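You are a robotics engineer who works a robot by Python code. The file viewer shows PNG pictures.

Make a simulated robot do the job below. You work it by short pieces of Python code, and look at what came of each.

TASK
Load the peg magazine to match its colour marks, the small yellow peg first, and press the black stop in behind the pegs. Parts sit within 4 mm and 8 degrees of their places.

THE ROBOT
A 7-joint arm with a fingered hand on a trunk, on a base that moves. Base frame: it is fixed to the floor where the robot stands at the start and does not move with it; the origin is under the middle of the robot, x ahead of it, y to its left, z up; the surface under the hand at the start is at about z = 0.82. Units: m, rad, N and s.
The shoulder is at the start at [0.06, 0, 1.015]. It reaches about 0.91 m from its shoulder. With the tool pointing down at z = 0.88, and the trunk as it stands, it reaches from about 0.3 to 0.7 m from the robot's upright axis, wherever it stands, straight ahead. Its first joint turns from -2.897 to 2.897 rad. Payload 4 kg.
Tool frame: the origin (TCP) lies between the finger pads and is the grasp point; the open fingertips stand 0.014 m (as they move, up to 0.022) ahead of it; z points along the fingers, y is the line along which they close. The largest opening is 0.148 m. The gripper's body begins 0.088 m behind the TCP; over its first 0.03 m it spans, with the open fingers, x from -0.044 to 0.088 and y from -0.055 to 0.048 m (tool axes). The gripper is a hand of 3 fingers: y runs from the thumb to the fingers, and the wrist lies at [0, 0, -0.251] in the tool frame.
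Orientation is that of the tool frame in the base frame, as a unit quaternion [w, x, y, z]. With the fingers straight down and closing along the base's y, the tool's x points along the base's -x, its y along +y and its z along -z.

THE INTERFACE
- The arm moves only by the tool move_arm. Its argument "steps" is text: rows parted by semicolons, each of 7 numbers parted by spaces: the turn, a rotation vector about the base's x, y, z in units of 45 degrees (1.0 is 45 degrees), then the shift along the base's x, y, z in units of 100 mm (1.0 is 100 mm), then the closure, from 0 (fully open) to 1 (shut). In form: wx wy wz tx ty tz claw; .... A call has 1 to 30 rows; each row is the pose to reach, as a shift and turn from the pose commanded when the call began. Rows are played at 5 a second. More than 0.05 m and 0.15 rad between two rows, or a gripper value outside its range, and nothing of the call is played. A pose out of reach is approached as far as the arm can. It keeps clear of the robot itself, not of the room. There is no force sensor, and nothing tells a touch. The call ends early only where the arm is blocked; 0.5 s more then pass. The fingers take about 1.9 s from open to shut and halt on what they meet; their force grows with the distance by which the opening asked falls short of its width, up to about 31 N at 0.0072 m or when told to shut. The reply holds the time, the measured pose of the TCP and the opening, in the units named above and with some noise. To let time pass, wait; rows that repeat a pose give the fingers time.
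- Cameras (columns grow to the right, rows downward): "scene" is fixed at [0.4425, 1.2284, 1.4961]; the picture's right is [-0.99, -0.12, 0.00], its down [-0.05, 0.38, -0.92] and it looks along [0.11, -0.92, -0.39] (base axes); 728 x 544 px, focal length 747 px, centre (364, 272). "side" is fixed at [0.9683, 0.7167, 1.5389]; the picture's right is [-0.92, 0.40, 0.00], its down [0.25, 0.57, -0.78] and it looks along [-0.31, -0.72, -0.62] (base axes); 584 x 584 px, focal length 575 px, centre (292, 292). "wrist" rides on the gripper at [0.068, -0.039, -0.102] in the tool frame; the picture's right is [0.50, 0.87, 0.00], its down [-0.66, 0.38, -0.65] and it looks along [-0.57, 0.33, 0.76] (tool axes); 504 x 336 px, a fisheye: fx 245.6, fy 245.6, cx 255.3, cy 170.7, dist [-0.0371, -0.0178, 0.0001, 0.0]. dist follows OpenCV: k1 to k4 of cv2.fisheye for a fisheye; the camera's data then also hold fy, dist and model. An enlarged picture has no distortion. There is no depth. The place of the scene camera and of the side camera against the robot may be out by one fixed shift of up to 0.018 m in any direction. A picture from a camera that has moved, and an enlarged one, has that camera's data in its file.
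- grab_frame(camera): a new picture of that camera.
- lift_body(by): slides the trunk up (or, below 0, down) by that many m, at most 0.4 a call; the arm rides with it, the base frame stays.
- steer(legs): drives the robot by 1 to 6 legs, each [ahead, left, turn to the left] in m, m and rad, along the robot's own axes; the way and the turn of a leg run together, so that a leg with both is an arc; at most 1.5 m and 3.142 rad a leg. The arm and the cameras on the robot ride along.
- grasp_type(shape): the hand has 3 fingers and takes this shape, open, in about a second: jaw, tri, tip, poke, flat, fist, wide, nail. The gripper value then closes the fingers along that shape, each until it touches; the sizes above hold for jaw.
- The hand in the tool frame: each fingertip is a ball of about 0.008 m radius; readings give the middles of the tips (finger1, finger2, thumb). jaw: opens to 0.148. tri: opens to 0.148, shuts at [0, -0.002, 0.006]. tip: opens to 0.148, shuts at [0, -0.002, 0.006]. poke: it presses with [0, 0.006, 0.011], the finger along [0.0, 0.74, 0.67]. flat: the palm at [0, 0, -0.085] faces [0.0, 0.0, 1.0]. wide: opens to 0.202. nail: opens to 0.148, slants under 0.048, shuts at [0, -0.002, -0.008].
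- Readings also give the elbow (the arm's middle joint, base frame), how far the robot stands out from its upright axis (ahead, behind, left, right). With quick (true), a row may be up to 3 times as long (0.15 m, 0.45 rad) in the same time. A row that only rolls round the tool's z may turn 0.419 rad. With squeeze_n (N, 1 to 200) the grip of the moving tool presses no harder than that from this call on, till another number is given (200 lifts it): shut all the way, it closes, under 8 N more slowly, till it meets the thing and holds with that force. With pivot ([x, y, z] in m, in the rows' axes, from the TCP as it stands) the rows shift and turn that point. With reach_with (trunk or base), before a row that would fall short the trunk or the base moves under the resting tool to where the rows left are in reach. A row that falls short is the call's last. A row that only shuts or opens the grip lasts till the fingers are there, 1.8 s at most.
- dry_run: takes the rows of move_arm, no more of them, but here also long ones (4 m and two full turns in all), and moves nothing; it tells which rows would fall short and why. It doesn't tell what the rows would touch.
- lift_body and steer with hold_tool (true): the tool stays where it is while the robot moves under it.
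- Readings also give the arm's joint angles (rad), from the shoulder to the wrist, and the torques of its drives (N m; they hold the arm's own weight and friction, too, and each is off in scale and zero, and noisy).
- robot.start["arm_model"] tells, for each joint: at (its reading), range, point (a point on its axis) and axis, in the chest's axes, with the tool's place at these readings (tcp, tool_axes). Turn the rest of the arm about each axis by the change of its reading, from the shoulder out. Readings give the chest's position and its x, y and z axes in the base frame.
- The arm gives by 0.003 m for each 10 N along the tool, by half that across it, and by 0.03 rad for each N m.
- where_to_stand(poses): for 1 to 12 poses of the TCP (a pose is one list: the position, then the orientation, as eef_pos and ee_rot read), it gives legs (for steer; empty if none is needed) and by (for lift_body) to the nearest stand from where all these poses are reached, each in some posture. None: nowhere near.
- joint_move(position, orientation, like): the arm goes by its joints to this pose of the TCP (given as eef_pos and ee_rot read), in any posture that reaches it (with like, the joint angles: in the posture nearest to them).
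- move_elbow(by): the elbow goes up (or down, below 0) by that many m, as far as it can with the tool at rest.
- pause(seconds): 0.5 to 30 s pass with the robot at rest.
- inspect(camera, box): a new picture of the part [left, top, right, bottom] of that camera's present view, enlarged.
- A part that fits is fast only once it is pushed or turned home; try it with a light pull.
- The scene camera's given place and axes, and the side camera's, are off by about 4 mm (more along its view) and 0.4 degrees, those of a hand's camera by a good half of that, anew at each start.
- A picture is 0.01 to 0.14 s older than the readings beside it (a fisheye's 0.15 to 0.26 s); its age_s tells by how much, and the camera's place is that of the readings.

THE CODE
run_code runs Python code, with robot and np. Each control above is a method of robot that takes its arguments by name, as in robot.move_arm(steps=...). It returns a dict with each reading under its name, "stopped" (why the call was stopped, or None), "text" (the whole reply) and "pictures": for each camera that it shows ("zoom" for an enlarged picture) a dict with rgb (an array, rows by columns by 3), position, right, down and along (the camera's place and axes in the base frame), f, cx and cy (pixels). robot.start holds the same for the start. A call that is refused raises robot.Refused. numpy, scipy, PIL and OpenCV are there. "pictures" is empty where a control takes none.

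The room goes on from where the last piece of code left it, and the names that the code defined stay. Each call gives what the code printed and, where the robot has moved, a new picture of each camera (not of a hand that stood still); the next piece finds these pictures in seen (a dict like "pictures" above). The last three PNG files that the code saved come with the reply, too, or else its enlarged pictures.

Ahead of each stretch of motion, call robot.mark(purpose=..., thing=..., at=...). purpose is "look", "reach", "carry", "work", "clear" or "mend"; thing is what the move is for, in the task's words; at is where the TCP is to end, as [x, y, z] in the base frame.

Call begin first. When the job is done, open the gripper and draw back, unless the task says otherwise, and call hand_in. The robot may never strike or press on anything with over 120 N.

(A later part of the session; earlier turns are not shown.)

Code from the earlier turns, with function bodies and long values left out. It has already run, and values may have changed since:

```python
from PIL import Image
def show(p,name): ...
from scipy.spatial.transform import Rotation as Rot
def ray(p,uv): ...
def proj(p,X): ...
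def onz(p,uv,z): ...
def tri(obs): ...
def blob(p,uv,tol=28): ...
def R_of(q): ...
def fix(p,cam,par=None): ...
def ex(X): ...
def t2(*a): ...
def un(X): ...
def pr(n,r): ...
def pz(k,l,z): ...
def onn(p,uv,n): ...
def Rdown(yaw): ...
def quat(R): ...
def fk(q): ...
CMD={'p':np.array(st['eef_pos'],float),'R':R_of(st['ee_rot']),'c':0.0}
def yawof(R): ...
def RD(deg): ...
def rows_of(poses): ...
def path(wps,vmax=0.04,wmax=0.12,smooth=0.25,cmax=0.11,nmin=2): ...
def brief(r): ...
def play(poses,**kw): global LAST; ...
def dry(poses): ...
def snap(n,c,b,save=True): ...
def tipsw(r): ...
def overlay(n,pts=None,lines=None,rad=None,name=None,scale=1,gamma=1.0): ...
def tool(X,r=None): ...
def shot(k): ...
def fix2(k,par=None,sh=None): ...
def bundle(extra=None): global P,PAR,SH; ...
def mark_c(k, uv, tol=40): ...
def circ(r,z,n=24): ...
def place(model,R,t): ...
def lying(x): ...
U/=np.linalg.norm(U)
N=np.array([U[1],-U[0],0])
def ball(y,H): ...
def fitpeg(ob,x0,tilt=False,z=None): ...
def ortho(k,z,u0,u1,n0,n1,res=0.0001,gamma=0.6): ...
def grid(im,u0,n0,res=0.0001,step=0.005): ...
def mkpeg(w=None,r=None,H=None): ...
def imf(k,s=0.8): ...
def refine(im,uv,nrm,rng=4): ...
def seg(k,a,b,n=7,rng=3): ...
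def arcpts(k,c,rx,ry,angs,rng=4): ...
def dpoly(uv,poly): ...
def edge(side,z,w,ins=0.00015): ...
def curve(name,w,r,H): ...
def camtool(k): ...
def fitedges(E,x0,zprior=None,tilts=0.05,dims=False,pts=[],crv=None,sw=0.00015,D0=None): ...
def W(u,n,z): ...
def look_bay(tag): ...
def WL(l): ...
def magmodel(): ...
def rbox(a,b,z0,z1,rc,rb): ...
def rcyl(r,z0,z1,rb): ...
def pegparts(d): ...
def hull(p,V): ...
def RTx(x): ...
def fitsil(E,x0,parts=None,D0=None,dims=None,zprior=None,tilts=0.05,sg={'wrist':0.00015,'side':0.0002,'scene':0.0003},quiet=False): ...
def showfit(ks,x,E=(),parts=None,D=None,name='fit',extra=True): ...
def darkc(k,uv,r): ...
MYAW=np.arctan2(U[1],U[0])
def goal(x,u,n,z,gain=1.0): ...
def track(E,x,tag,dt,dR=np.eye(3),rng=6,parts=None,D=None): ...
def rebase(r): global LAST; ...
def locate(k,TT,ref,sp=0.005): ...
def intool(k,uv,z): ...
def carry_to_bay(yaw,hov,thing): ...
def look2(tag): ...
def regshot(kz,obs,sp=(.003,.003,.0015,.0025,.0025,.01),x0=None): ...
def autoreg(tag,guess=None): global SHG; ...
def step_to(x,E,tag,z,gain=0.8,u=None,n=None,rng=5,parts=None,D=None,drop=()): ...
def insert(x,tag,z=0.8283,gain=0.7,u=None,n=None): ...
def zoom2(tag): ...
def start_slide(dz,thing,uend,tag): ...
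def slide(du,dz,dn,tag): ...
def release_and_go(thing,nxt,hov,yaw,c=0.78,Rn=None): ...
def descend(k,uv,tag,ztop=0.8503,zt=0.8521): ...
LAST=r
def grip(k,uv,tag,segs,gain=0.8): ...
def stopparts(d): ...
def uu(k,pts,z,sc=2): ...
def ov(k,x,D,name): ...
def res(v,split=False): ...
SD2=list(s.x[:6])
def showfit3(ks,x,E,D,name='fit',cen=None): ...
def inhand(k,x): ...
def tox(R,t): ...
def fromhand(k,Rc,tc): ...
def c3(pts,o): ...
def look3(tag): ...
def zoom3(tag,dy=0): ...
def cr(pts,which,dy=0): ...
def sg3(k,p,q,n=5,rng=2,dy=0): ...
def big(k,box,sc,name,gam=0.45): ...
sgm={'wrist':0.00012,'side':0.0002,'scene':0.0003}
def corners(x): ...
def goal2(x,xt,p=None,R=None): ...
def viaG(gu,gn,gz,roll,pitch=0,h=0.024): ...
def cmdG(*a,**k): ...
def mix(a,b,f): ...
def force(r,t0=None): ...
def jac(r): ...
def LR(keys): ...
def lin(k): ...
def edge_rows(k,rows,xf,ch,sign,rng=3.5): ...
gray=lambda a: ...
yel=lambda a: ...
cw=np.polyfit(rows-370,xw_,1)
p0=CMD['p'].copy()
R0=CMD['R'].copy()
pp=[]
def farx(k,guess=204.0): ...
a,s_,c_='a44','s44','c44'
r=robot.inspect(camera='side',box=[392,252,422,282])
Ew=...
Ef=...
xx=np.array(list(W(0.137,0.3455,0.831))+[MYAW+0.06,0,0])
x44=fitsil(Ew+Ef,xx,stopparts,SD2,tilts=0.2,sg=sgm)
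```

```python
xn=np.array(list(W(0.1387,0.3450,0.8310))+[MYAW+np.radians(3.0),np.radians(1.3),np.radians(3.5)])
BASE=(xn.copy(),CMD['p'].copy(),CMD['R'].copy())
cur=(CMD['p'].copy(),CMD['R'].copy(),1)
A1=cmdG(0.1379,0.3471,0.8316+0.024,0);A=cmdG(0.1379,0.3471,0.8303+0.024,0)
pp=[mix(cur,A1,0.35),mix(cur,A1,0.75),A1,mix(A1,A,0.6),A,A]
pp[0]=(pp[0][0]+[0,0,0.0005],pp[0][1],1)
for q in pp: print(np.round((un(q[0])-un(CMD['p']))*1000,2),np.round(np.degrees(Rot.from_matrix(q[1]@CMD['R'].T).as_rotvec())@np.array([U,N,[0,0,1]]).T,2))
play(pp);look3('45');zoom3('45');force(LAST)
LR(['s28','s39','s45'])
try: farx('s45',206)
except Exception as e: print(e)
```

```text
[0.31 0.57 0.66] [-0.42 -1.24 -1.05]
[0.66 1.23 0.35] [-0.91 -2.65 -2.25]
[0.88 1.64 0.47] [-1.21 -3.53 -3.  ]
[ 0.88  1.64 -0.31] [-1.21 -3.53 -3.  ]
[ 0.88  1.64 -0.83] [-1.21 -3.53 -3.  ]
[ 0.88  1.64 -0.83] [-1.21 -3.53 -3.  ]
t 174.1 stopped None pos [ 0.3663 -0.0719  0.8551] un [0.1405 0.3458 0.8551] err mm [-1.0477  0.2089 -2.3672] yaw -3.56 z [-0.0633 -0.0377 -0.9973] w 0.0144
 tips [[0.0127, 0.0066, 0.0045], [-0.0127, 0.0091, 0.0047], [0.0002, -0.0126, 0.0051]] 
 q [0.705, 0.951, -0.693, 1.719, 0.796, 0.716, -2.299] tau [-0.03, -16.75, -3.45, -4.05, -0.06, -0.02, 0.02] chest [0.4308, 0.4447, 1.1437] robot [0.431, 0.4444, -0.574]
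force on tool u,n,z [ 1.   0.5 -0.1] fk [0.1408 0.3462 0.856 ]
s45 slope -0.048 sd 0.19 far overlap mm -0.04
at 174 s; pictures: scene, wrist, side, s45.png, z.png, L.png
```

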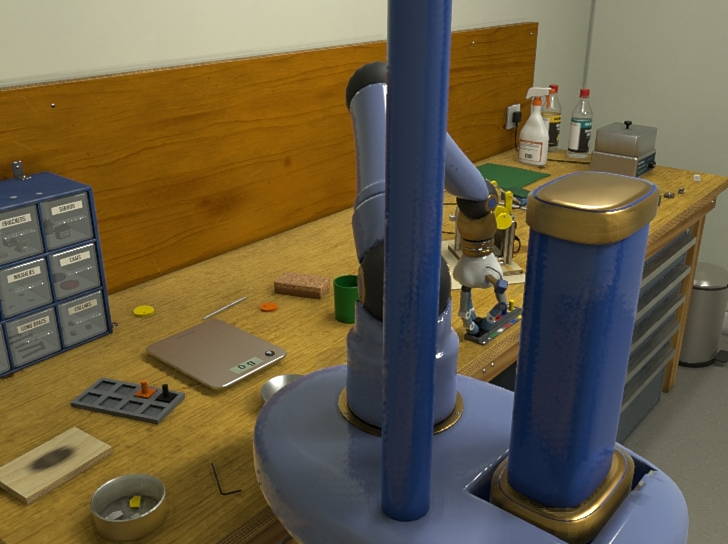

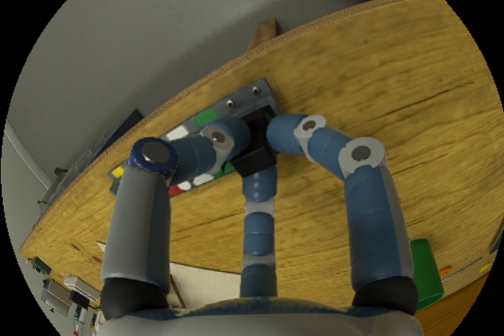

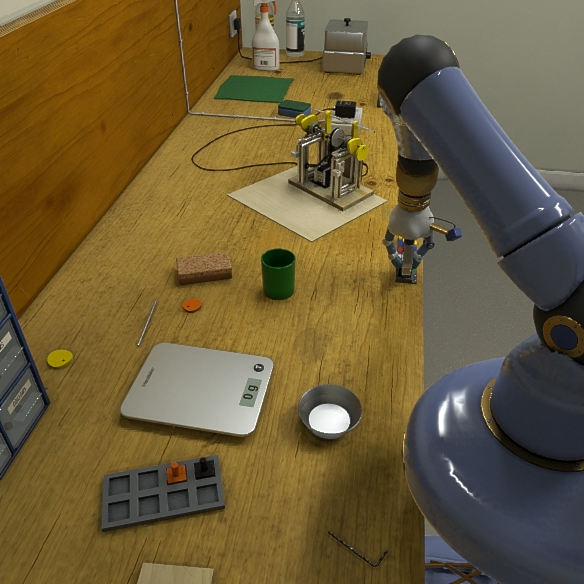

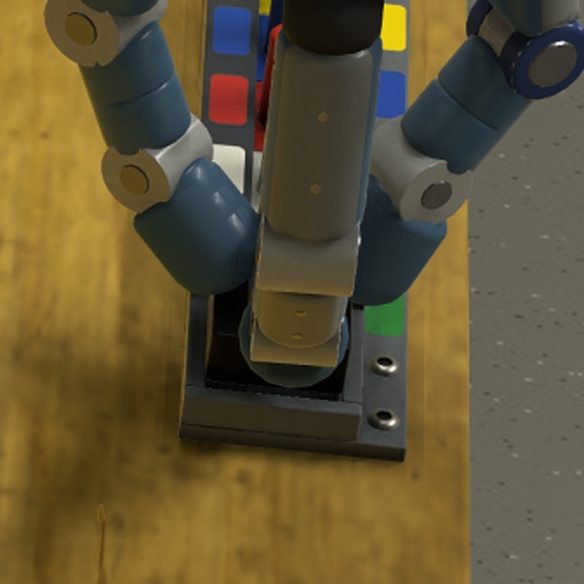

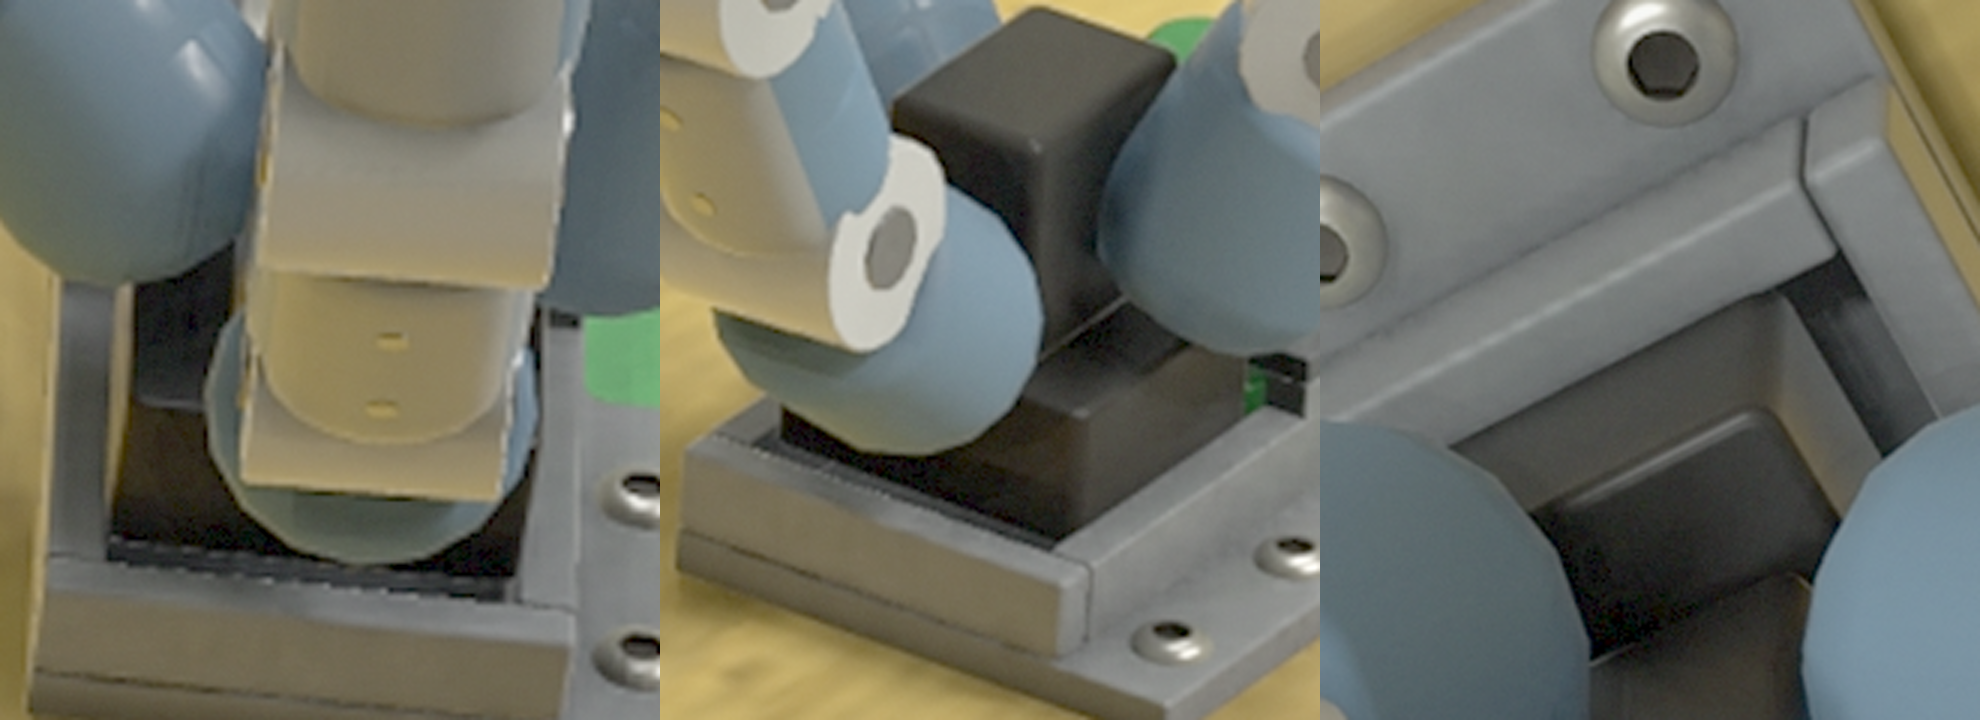

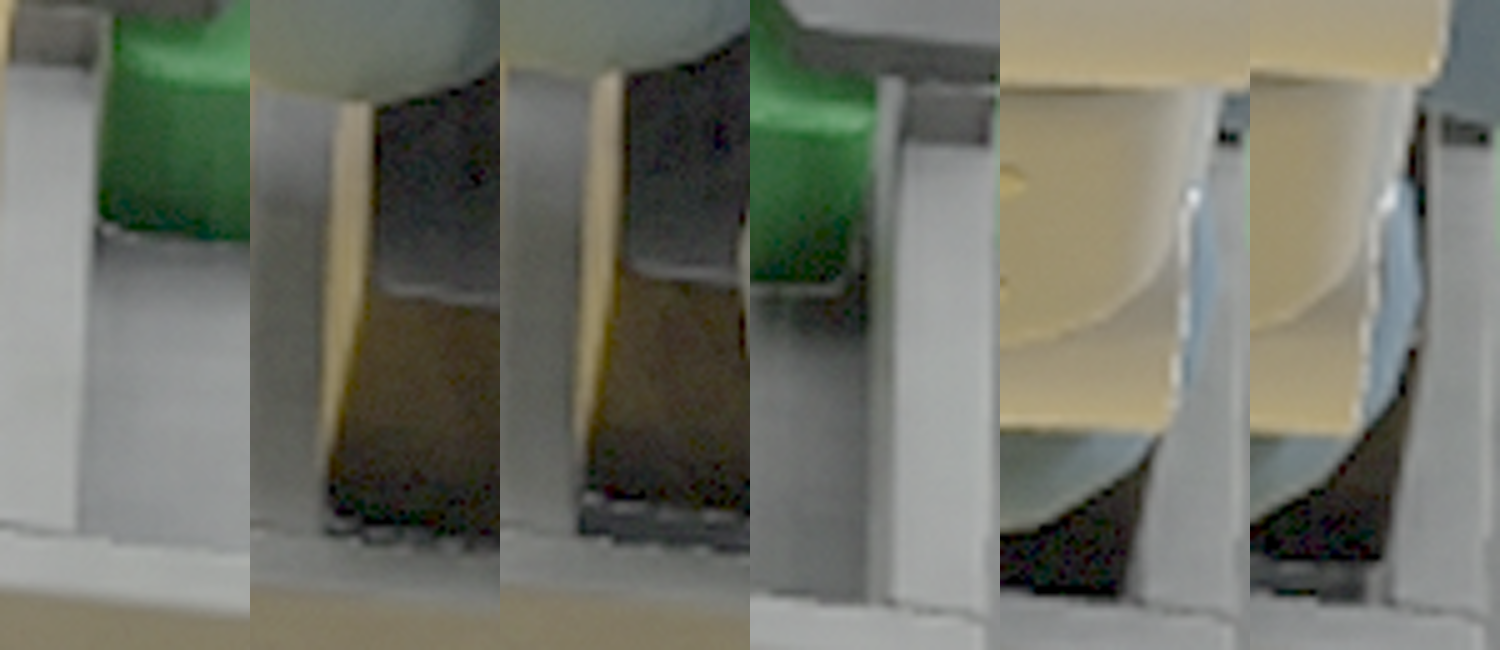

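```python
p0=CMD['p'].copy();R0=CMD['R'].copy()
robot.mark(purpose='work',thing='black stop',at=list(p0-[0,0,0.005]))
pp=[(p0+W(0,-0.00005,-h),R0,1) for h in (0.0006,0.0013,0.0022,0.003,0.003)]
play(pp);look3('46');zoom3('46');force(LAST)
LR(['s39','s45','s46']);farx('s46',205)
```

```text
t 175.3 stopped None pos [ 0.3671 -0.0723  0.855 ] un [0.1406 0.3467 0.855 ] err mm [-0.2059 -0.2185  0.5328] yaw -3.48 z [-0.0634 -0.0405 -0.9972] w 0.0151
 tips [[0.0127, 0.0066, 0.0045], [-0.0127, 0.0091, 0.0047], [0.0002, -0.0126, 0.0051]] 
 q [0.707, 0.955, -0.689, 1.717, 0.798, 0.712, -2.299] tau [0.0, -14.79, -2.63, -2.93, -0.07, 0.03, 0.02] chest [0.4309, 0.4451, 1.1437] robot [0.431, 0.4444, -0.574]
force on tool u,n,z [0.6 0.8 4.2] fk [0.1408 0.3467 0.8541]
s46 slope -0.065 sd 0.20 far overlap mm 0.08
at 175 s; pictures: scene, wrist, side, s46.png, z.png, L.png
```

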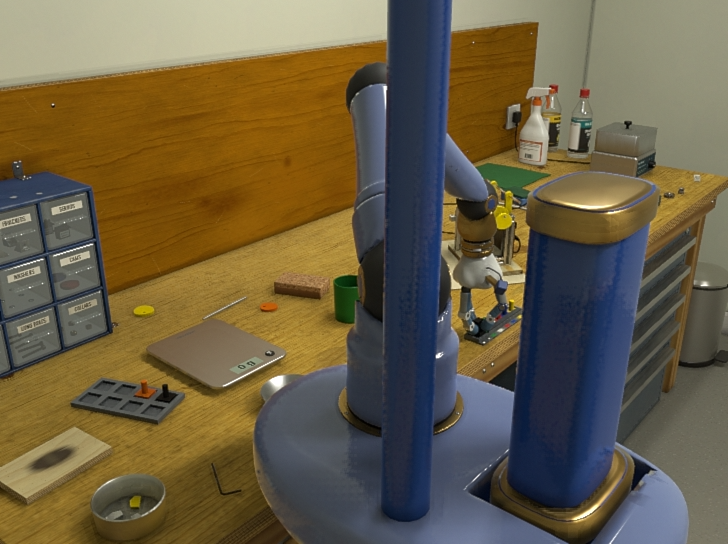

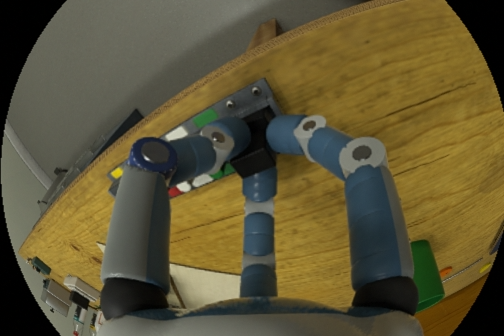

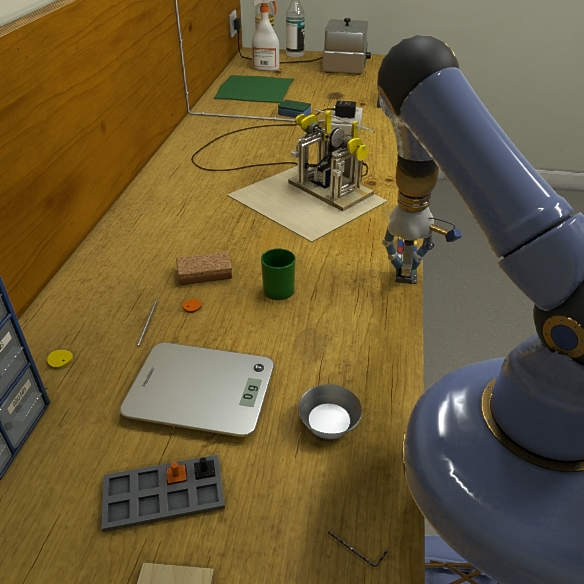

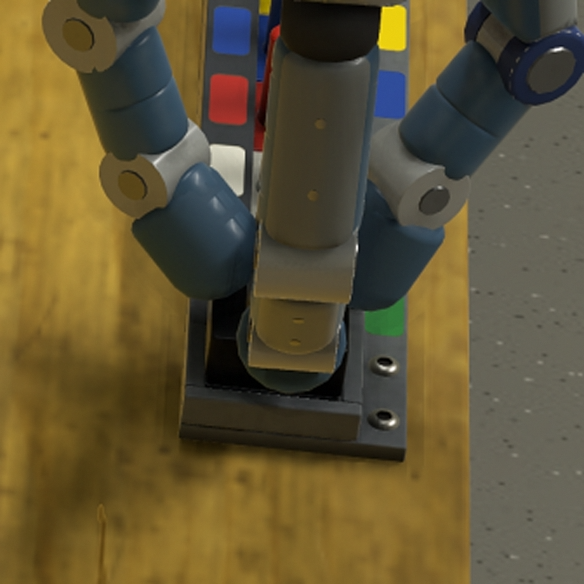

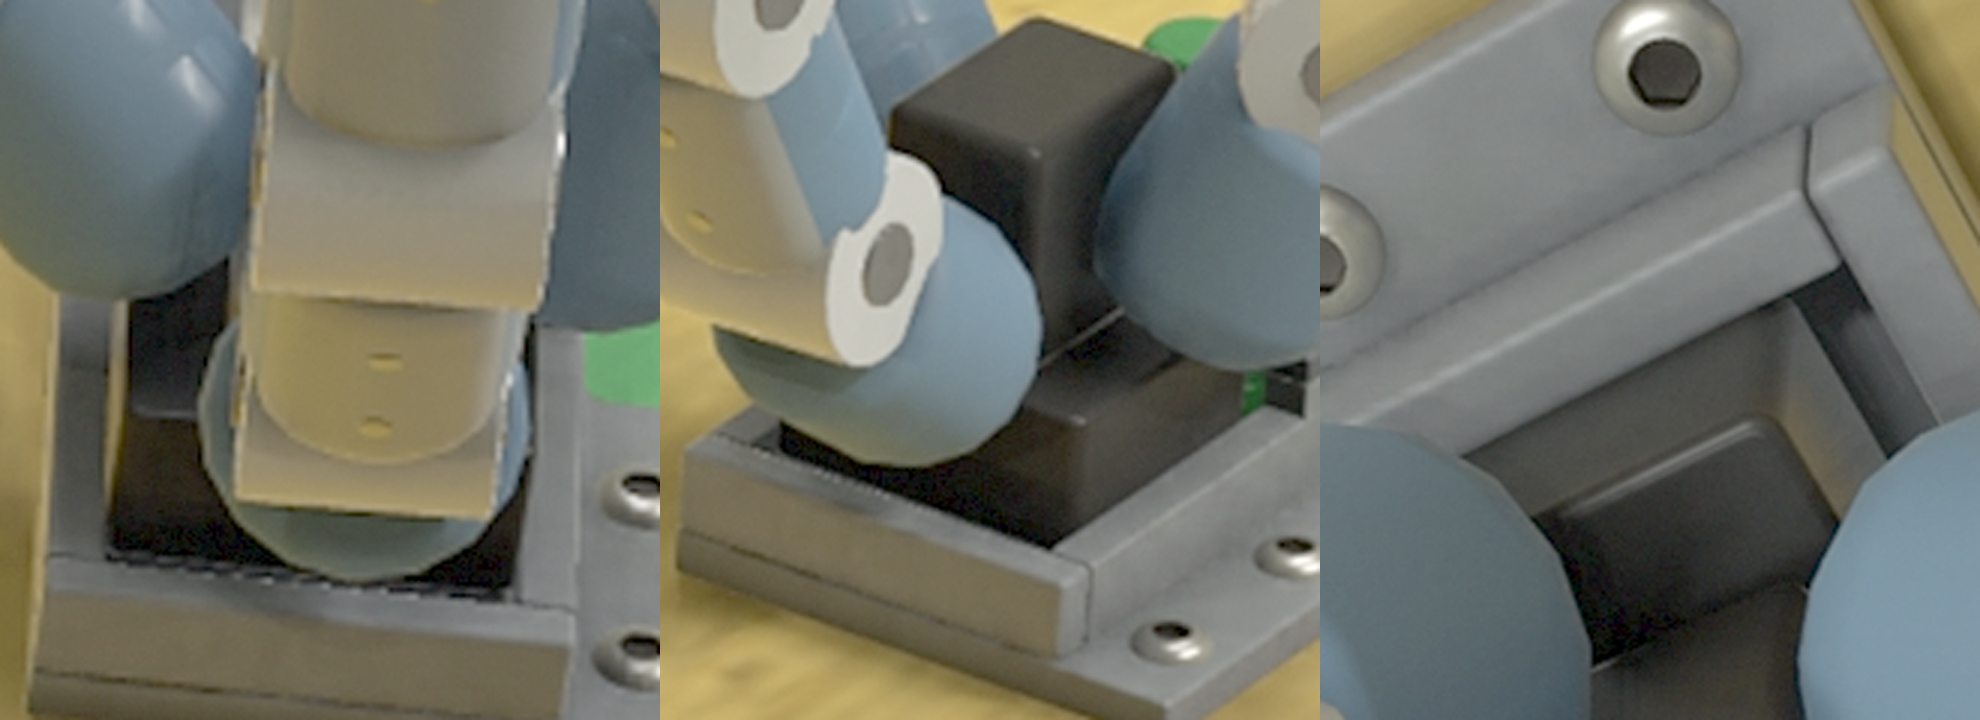

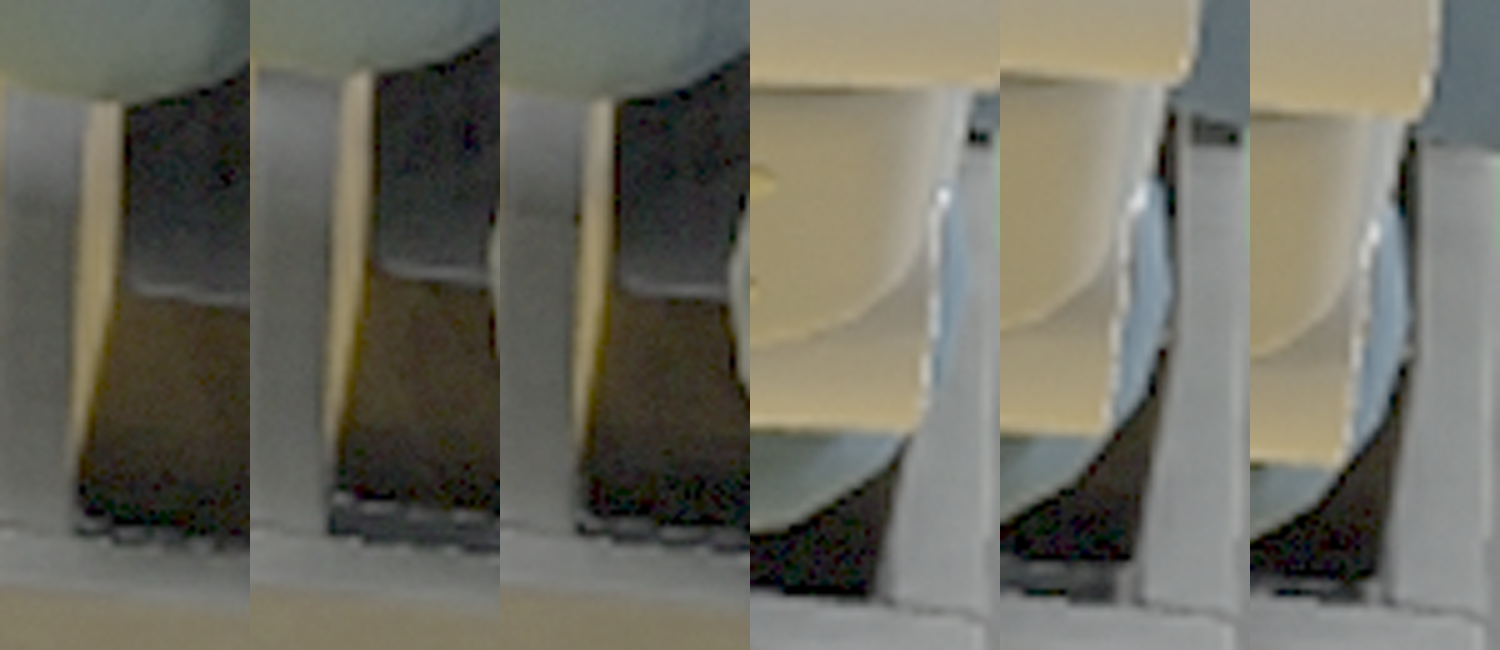

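```python
p0=CMD['p'].copy();R0=CMD['R'].copy()
pp=[(p0+W(0,-0.0003*h/0.009,-h),R0,1) for h in (0.001,0.003,0.005,0.007,0.009,0.009)]
play(pp);look3('47');zoom3('47');force(LAST)
LR(['s39','s46','s47']);farx('s47',205)
```

```text
t 176.7 stopped None pos [ 0.3673 -0.0726  0.8539] un [0.1404 0.3471 0.8539] err mm [ 0.2451 -0.6828  8.4328] yaw -3.58 z [-0.0679 -0.0474 -0.9966] w 0.0152
 tips [[0.0127, 0.0066, 0.0045], [-0.0127, 0.0091, 0.0047], [0.0002, -0.0126, 0.0051]] 
 q [0.71, 0.955, -0.682, 1.723, 0.805, 0.696, -2.304] tau [0.19, -5.54, 1.72, 1.33, -0.1, 0.68, -0.09] chest [0.4307, 0.4466, 1.1443] robot [0.431, 0.4444, -0.574]
force on tool u,n,z [ 0.1  1.1 25.2] fk [0.1413 0.3459 0.8531]
s47 slope -0.060 sd 0.20 far overlap mm 0.08
at 177 s; pictures: scene, wrist, side, s47.png, z.png, L.png
```

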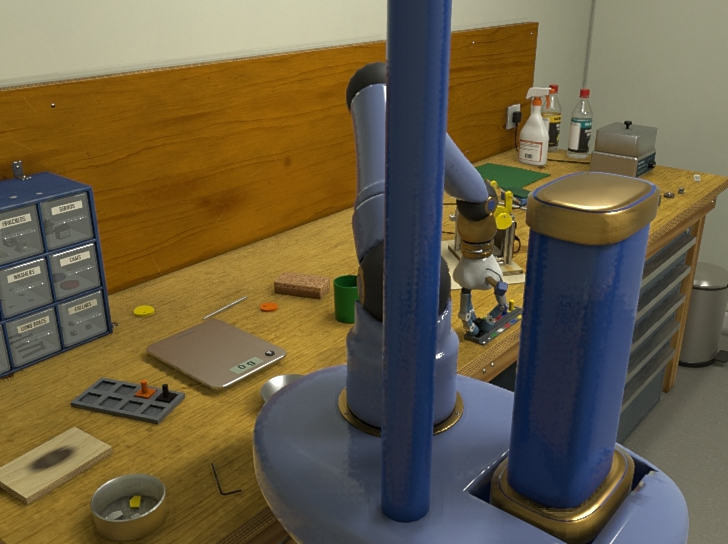

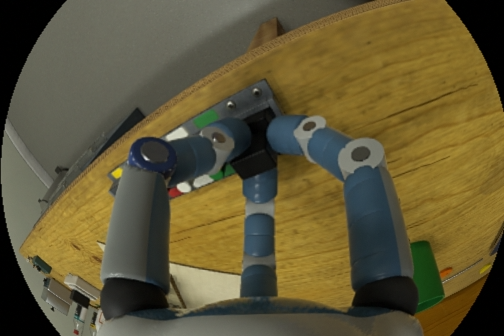

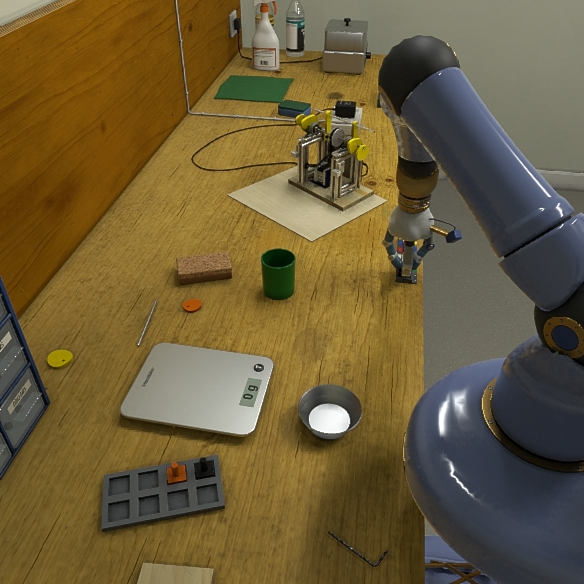

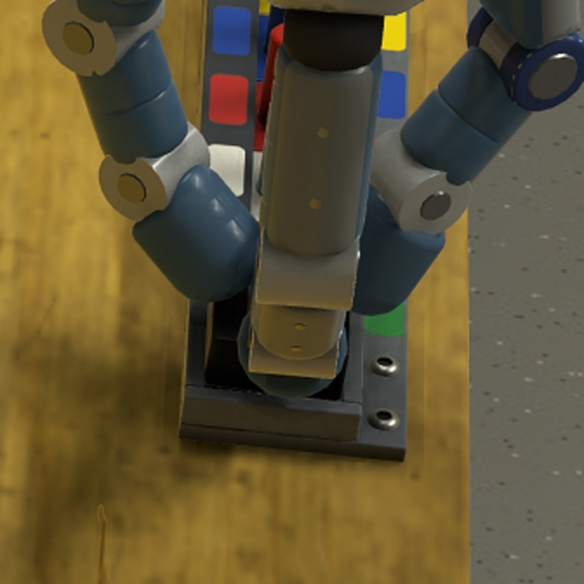

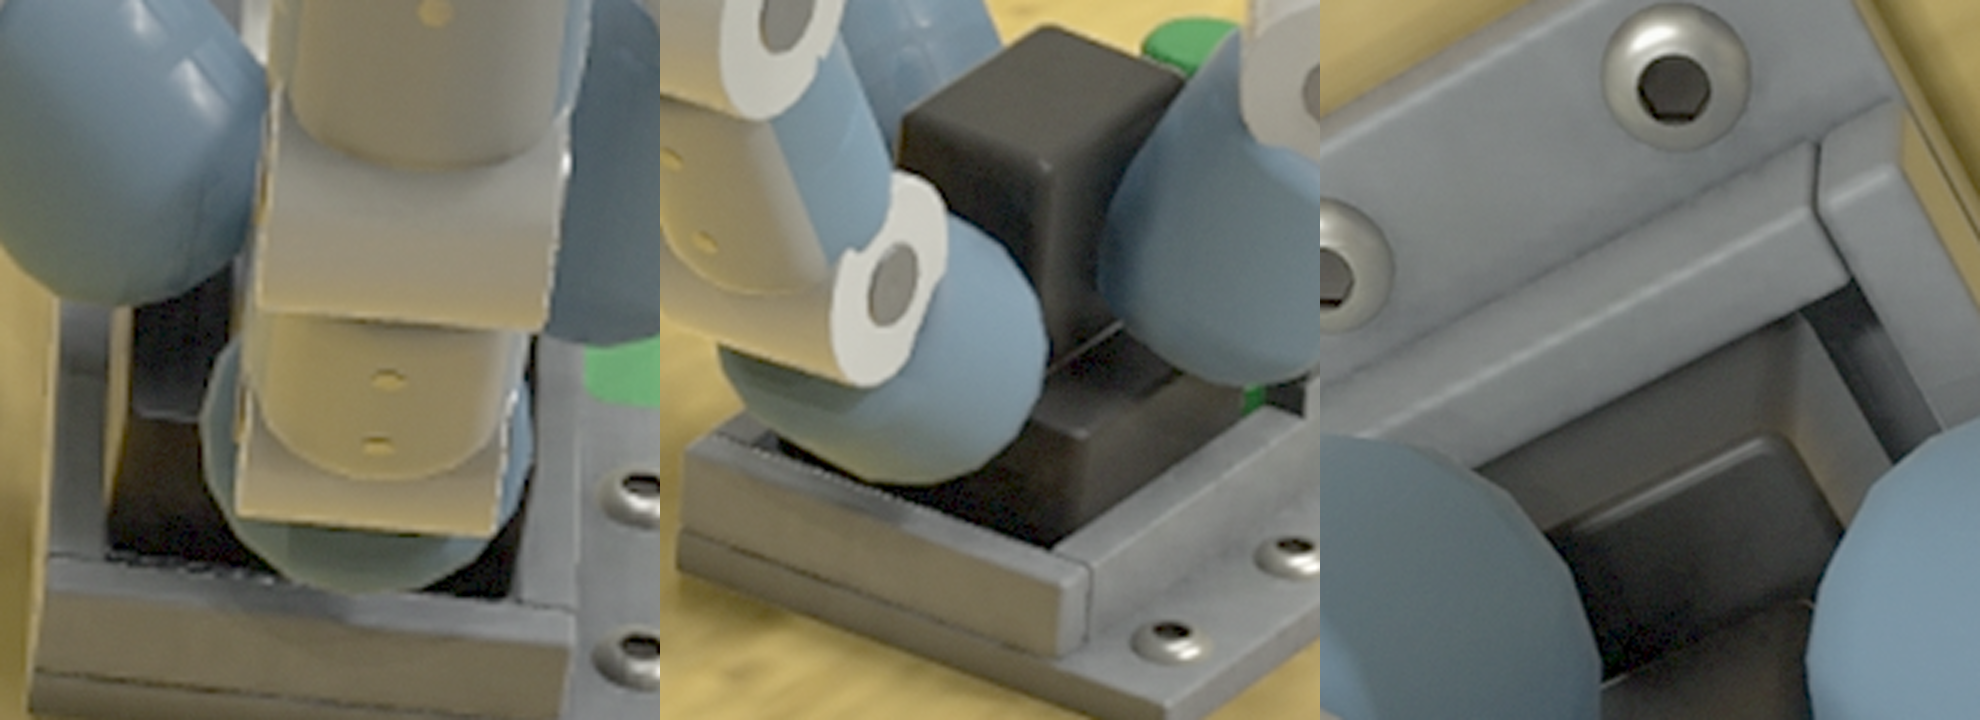

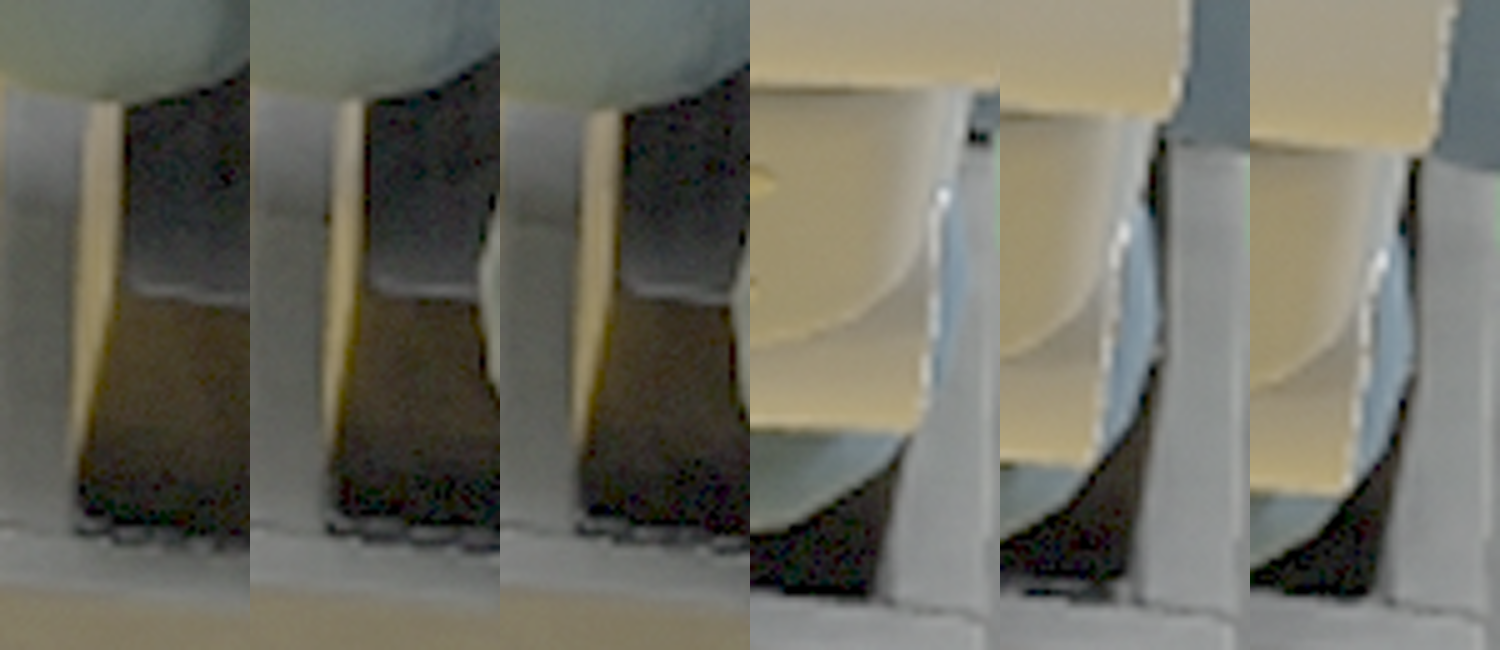

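```python
xn=np.array(list(W(0.1369,0.3472,0.8296))+[MYAW,0,0]);BASE=(xn.copy(),A[0].copy(),A[1].copy())
def cmdB(u,n,z,roll,pitch=0,yaw=0):
    xt=np.array(list(W(u,n,z))+[MYAW+np.radians(yaw),np.radians(roll),np.radians(pitch)]);p,R=goal2(BASE[0],xt,BASE[1],BASE[2]);return (p,R,1)
cur=(CMD['p'].copy(),CMD['R'].copy(),1)
B0=cmdB(0.1372,0.3471,0.8298,0);B1=cmdB(0.1375,0.3462,0.8312,4);B2=cmdB(0.1375,0.3461,0.8280,4)
pp=[mix(cur,B0,0.35),mix(cur,B0,0.7),B0,mix(B0,B1,0.6),B1,mix(B1,B2,0.3),mix(B1,B2,0.7),B2,B2]
robot.mark(purpose='mend',thing='black stop',at=list(B2[0]))
play(pp);look3('48');zoom3('48');force(LAST)
LR(['s28','s47','s48'])
try: farx('s48',208)
except Exception as e: print(e)
```

```text
t 178.5 stopped None pos [ 0.3689 -0.0714  0.8546] un [0.1423 0.3477 0.8546] err mm [ 0.5168  0.6696 -1.2246] yaw -3.36 z [-0.1215 -0.0021 -0.9926] w 0.0129
 tips [[0.012, 0.0066, 0.0046], [-0.0117, 0.009, 0.0047], [0.0002, -0.0126, 0.0051]] 
 q [0.642, 0.995, -0.747, 1.691, 0.759, 0.744, -2.225] tau [0.58, -15.91, -4.07, -3.05, -0.25, -0.04, 0.03] chest [0.4305, 0.4443, 1.145] robot [0.431, 0.4444, -0.574]
force on tool u,n,z [0.5 2.3 0.6] fk [0.1412 0.3472 0.8555]
s48 slope 0.006 sd 0.16 far overlap mm -0.35
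at 179 s; pictures: scene, wrist, side, s48.png, z.png, L.png
```

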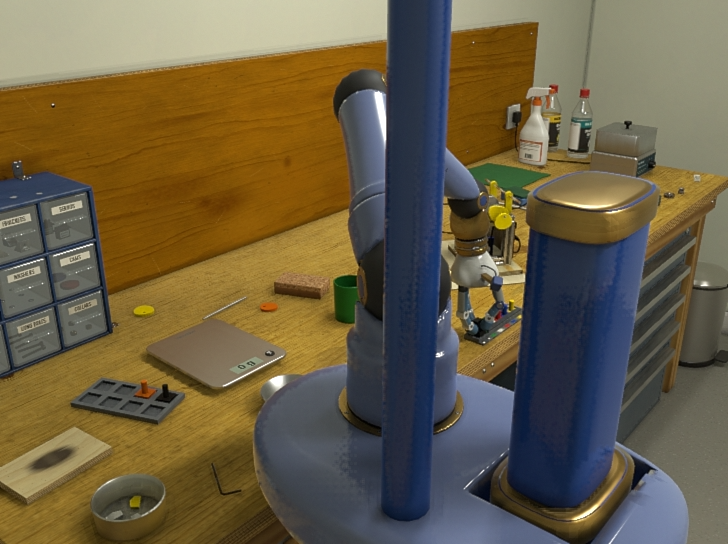

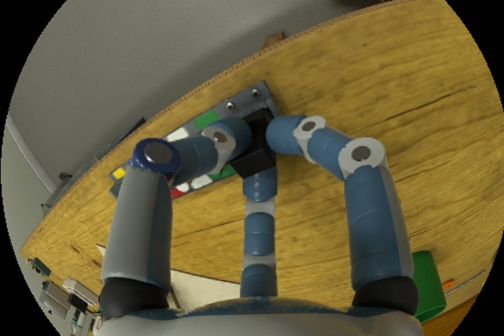

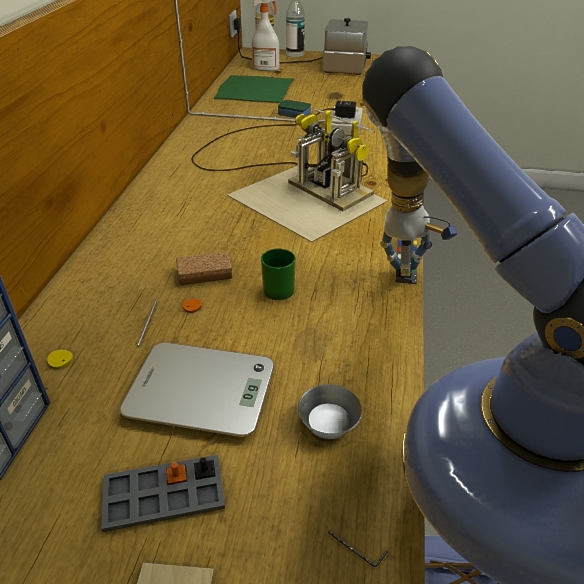

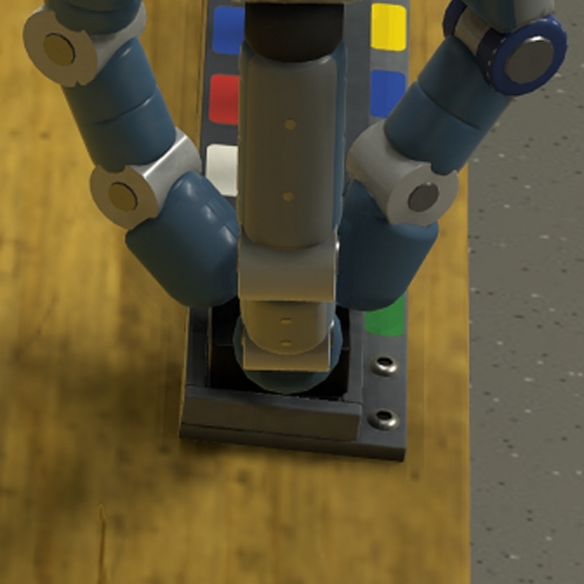

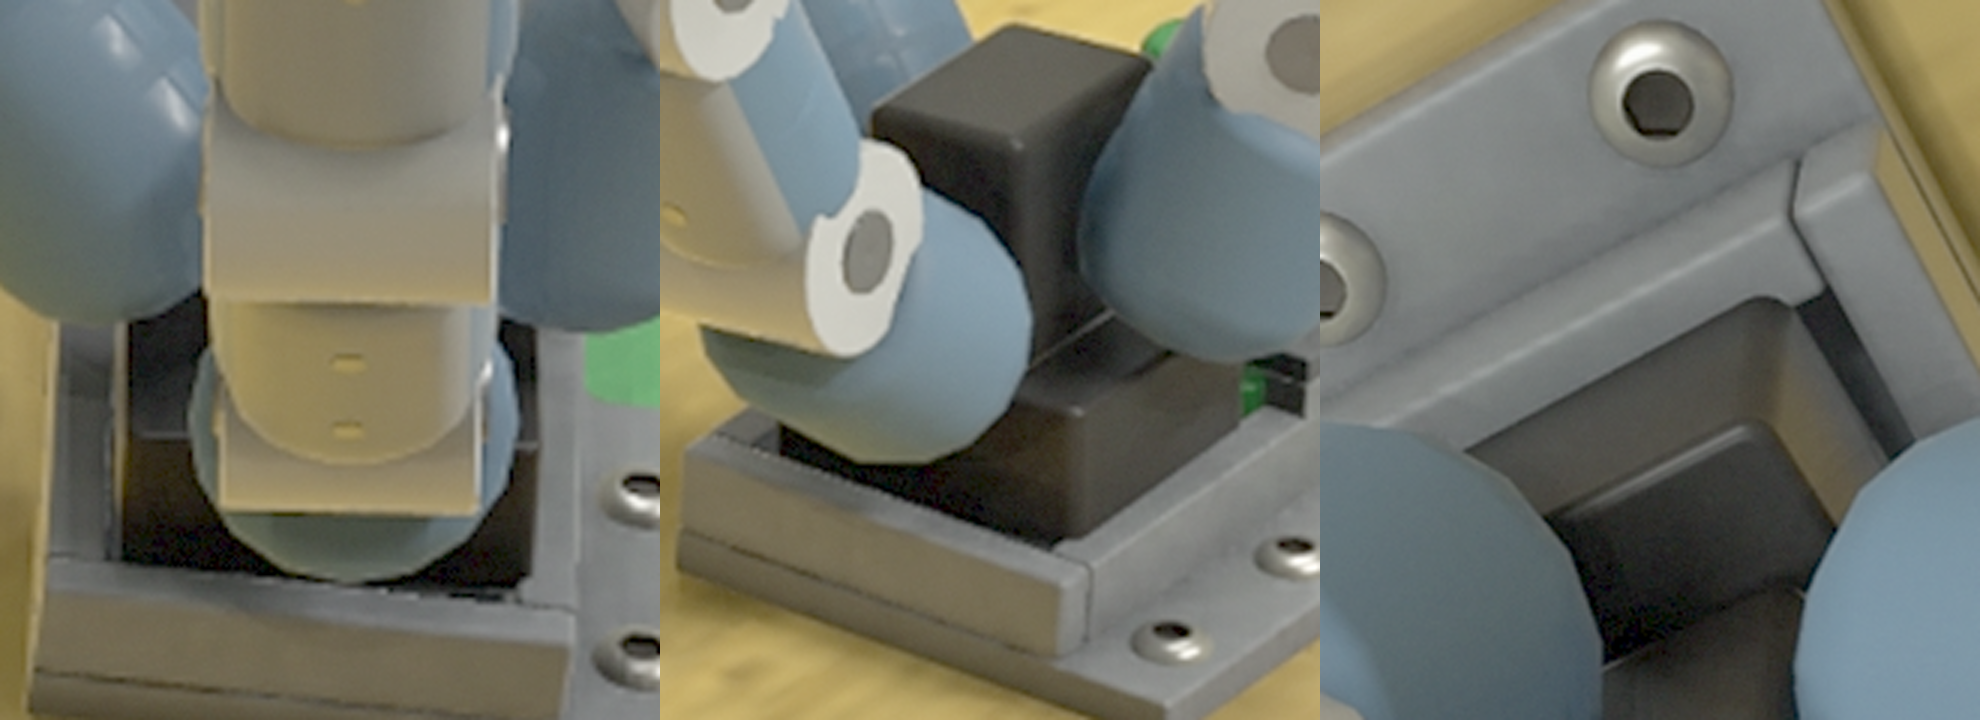

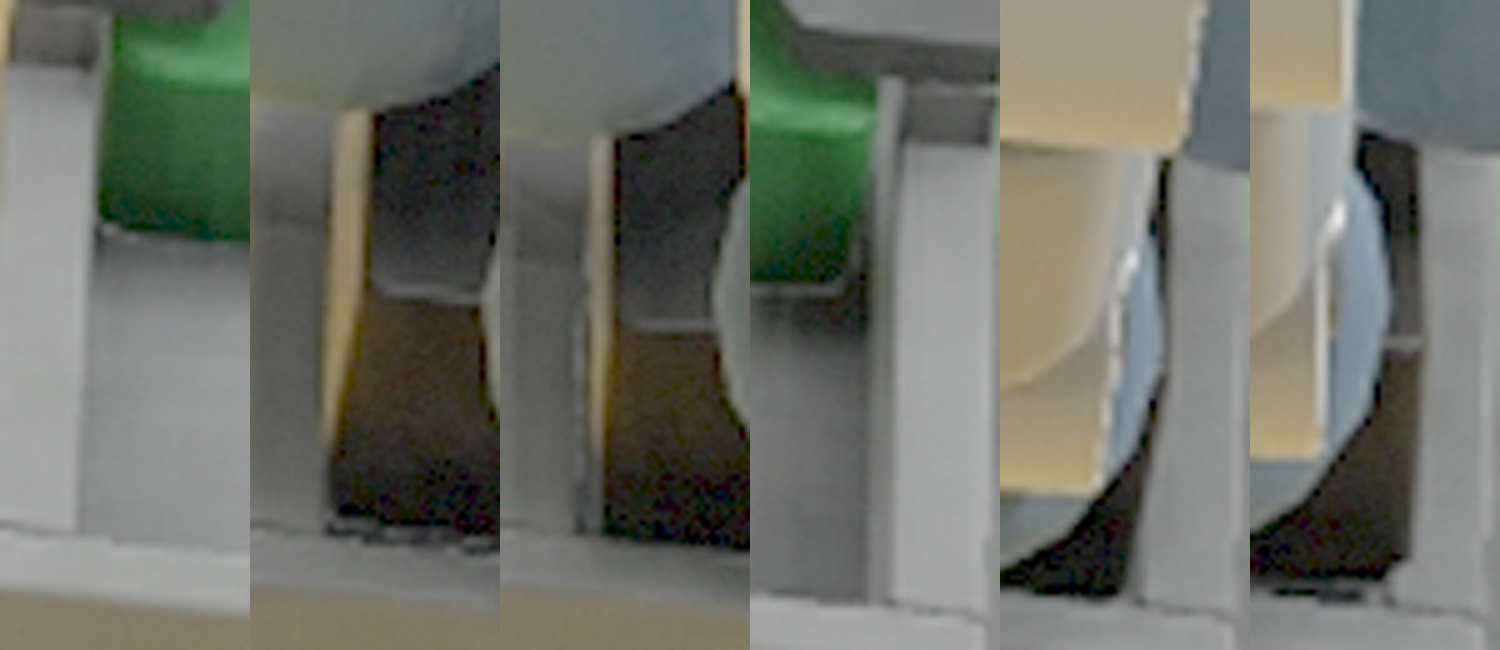

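```python
cur=(CMD['p'].copy(),CMD['R'].copy(),1)
B3=cmdB(0.1375,0.3482,0.8280,2.5,yaw=-1.0)
pp=[mix(cur,B3,0.35),mix(cur,B3,0.7),B3,B3]
print((un(B3[0])-un(cur[0]))*1000)
robot.mark(purpose='work',thing='black stop',at=list(B3[0]))
play(pp);look3('49');zoom3('49');force(LAST)
LR(['s47','s48','s49'])
try: farx('s49',206)
except Exception as e: print(e)
```

```text
[0.0057 1.4406 0.0289]
t 179.4 stopped None pos [ 0.368  -0.0726  0.8553] un [0.1408 0.3477 0.8553] err mm [-1.5916  0.2539 -0.5535] yaw -4.71 z [-0.1053 -0.0184 -0.9943] w 0.0132
 tips [[0.012, 0.0066, 0.0046], [-0.0117, 0.009, 0.0047], [0.0002, -0.0126, 0.0051]] 
 q [0.654, 0.979, -0.733, 1.709, 0.782, 0.724, -2.234] tau [-0.48, -16.75, -3.09, -3.22, 0.04, 0.2, 0.0] chest [0.4301, 0.4444, 1.145] robot [0.431, 0.4444, -0.574]
force on tool u,n,z [-1.   0.5 -0.8] fk [0.1413 0.3479 0.8559]
s49 slope -0.057 sd 0.26 far overlap mm 0.11
at 179 s; pictures: scene, wrist, side, s49.png, z.png, L.png
```

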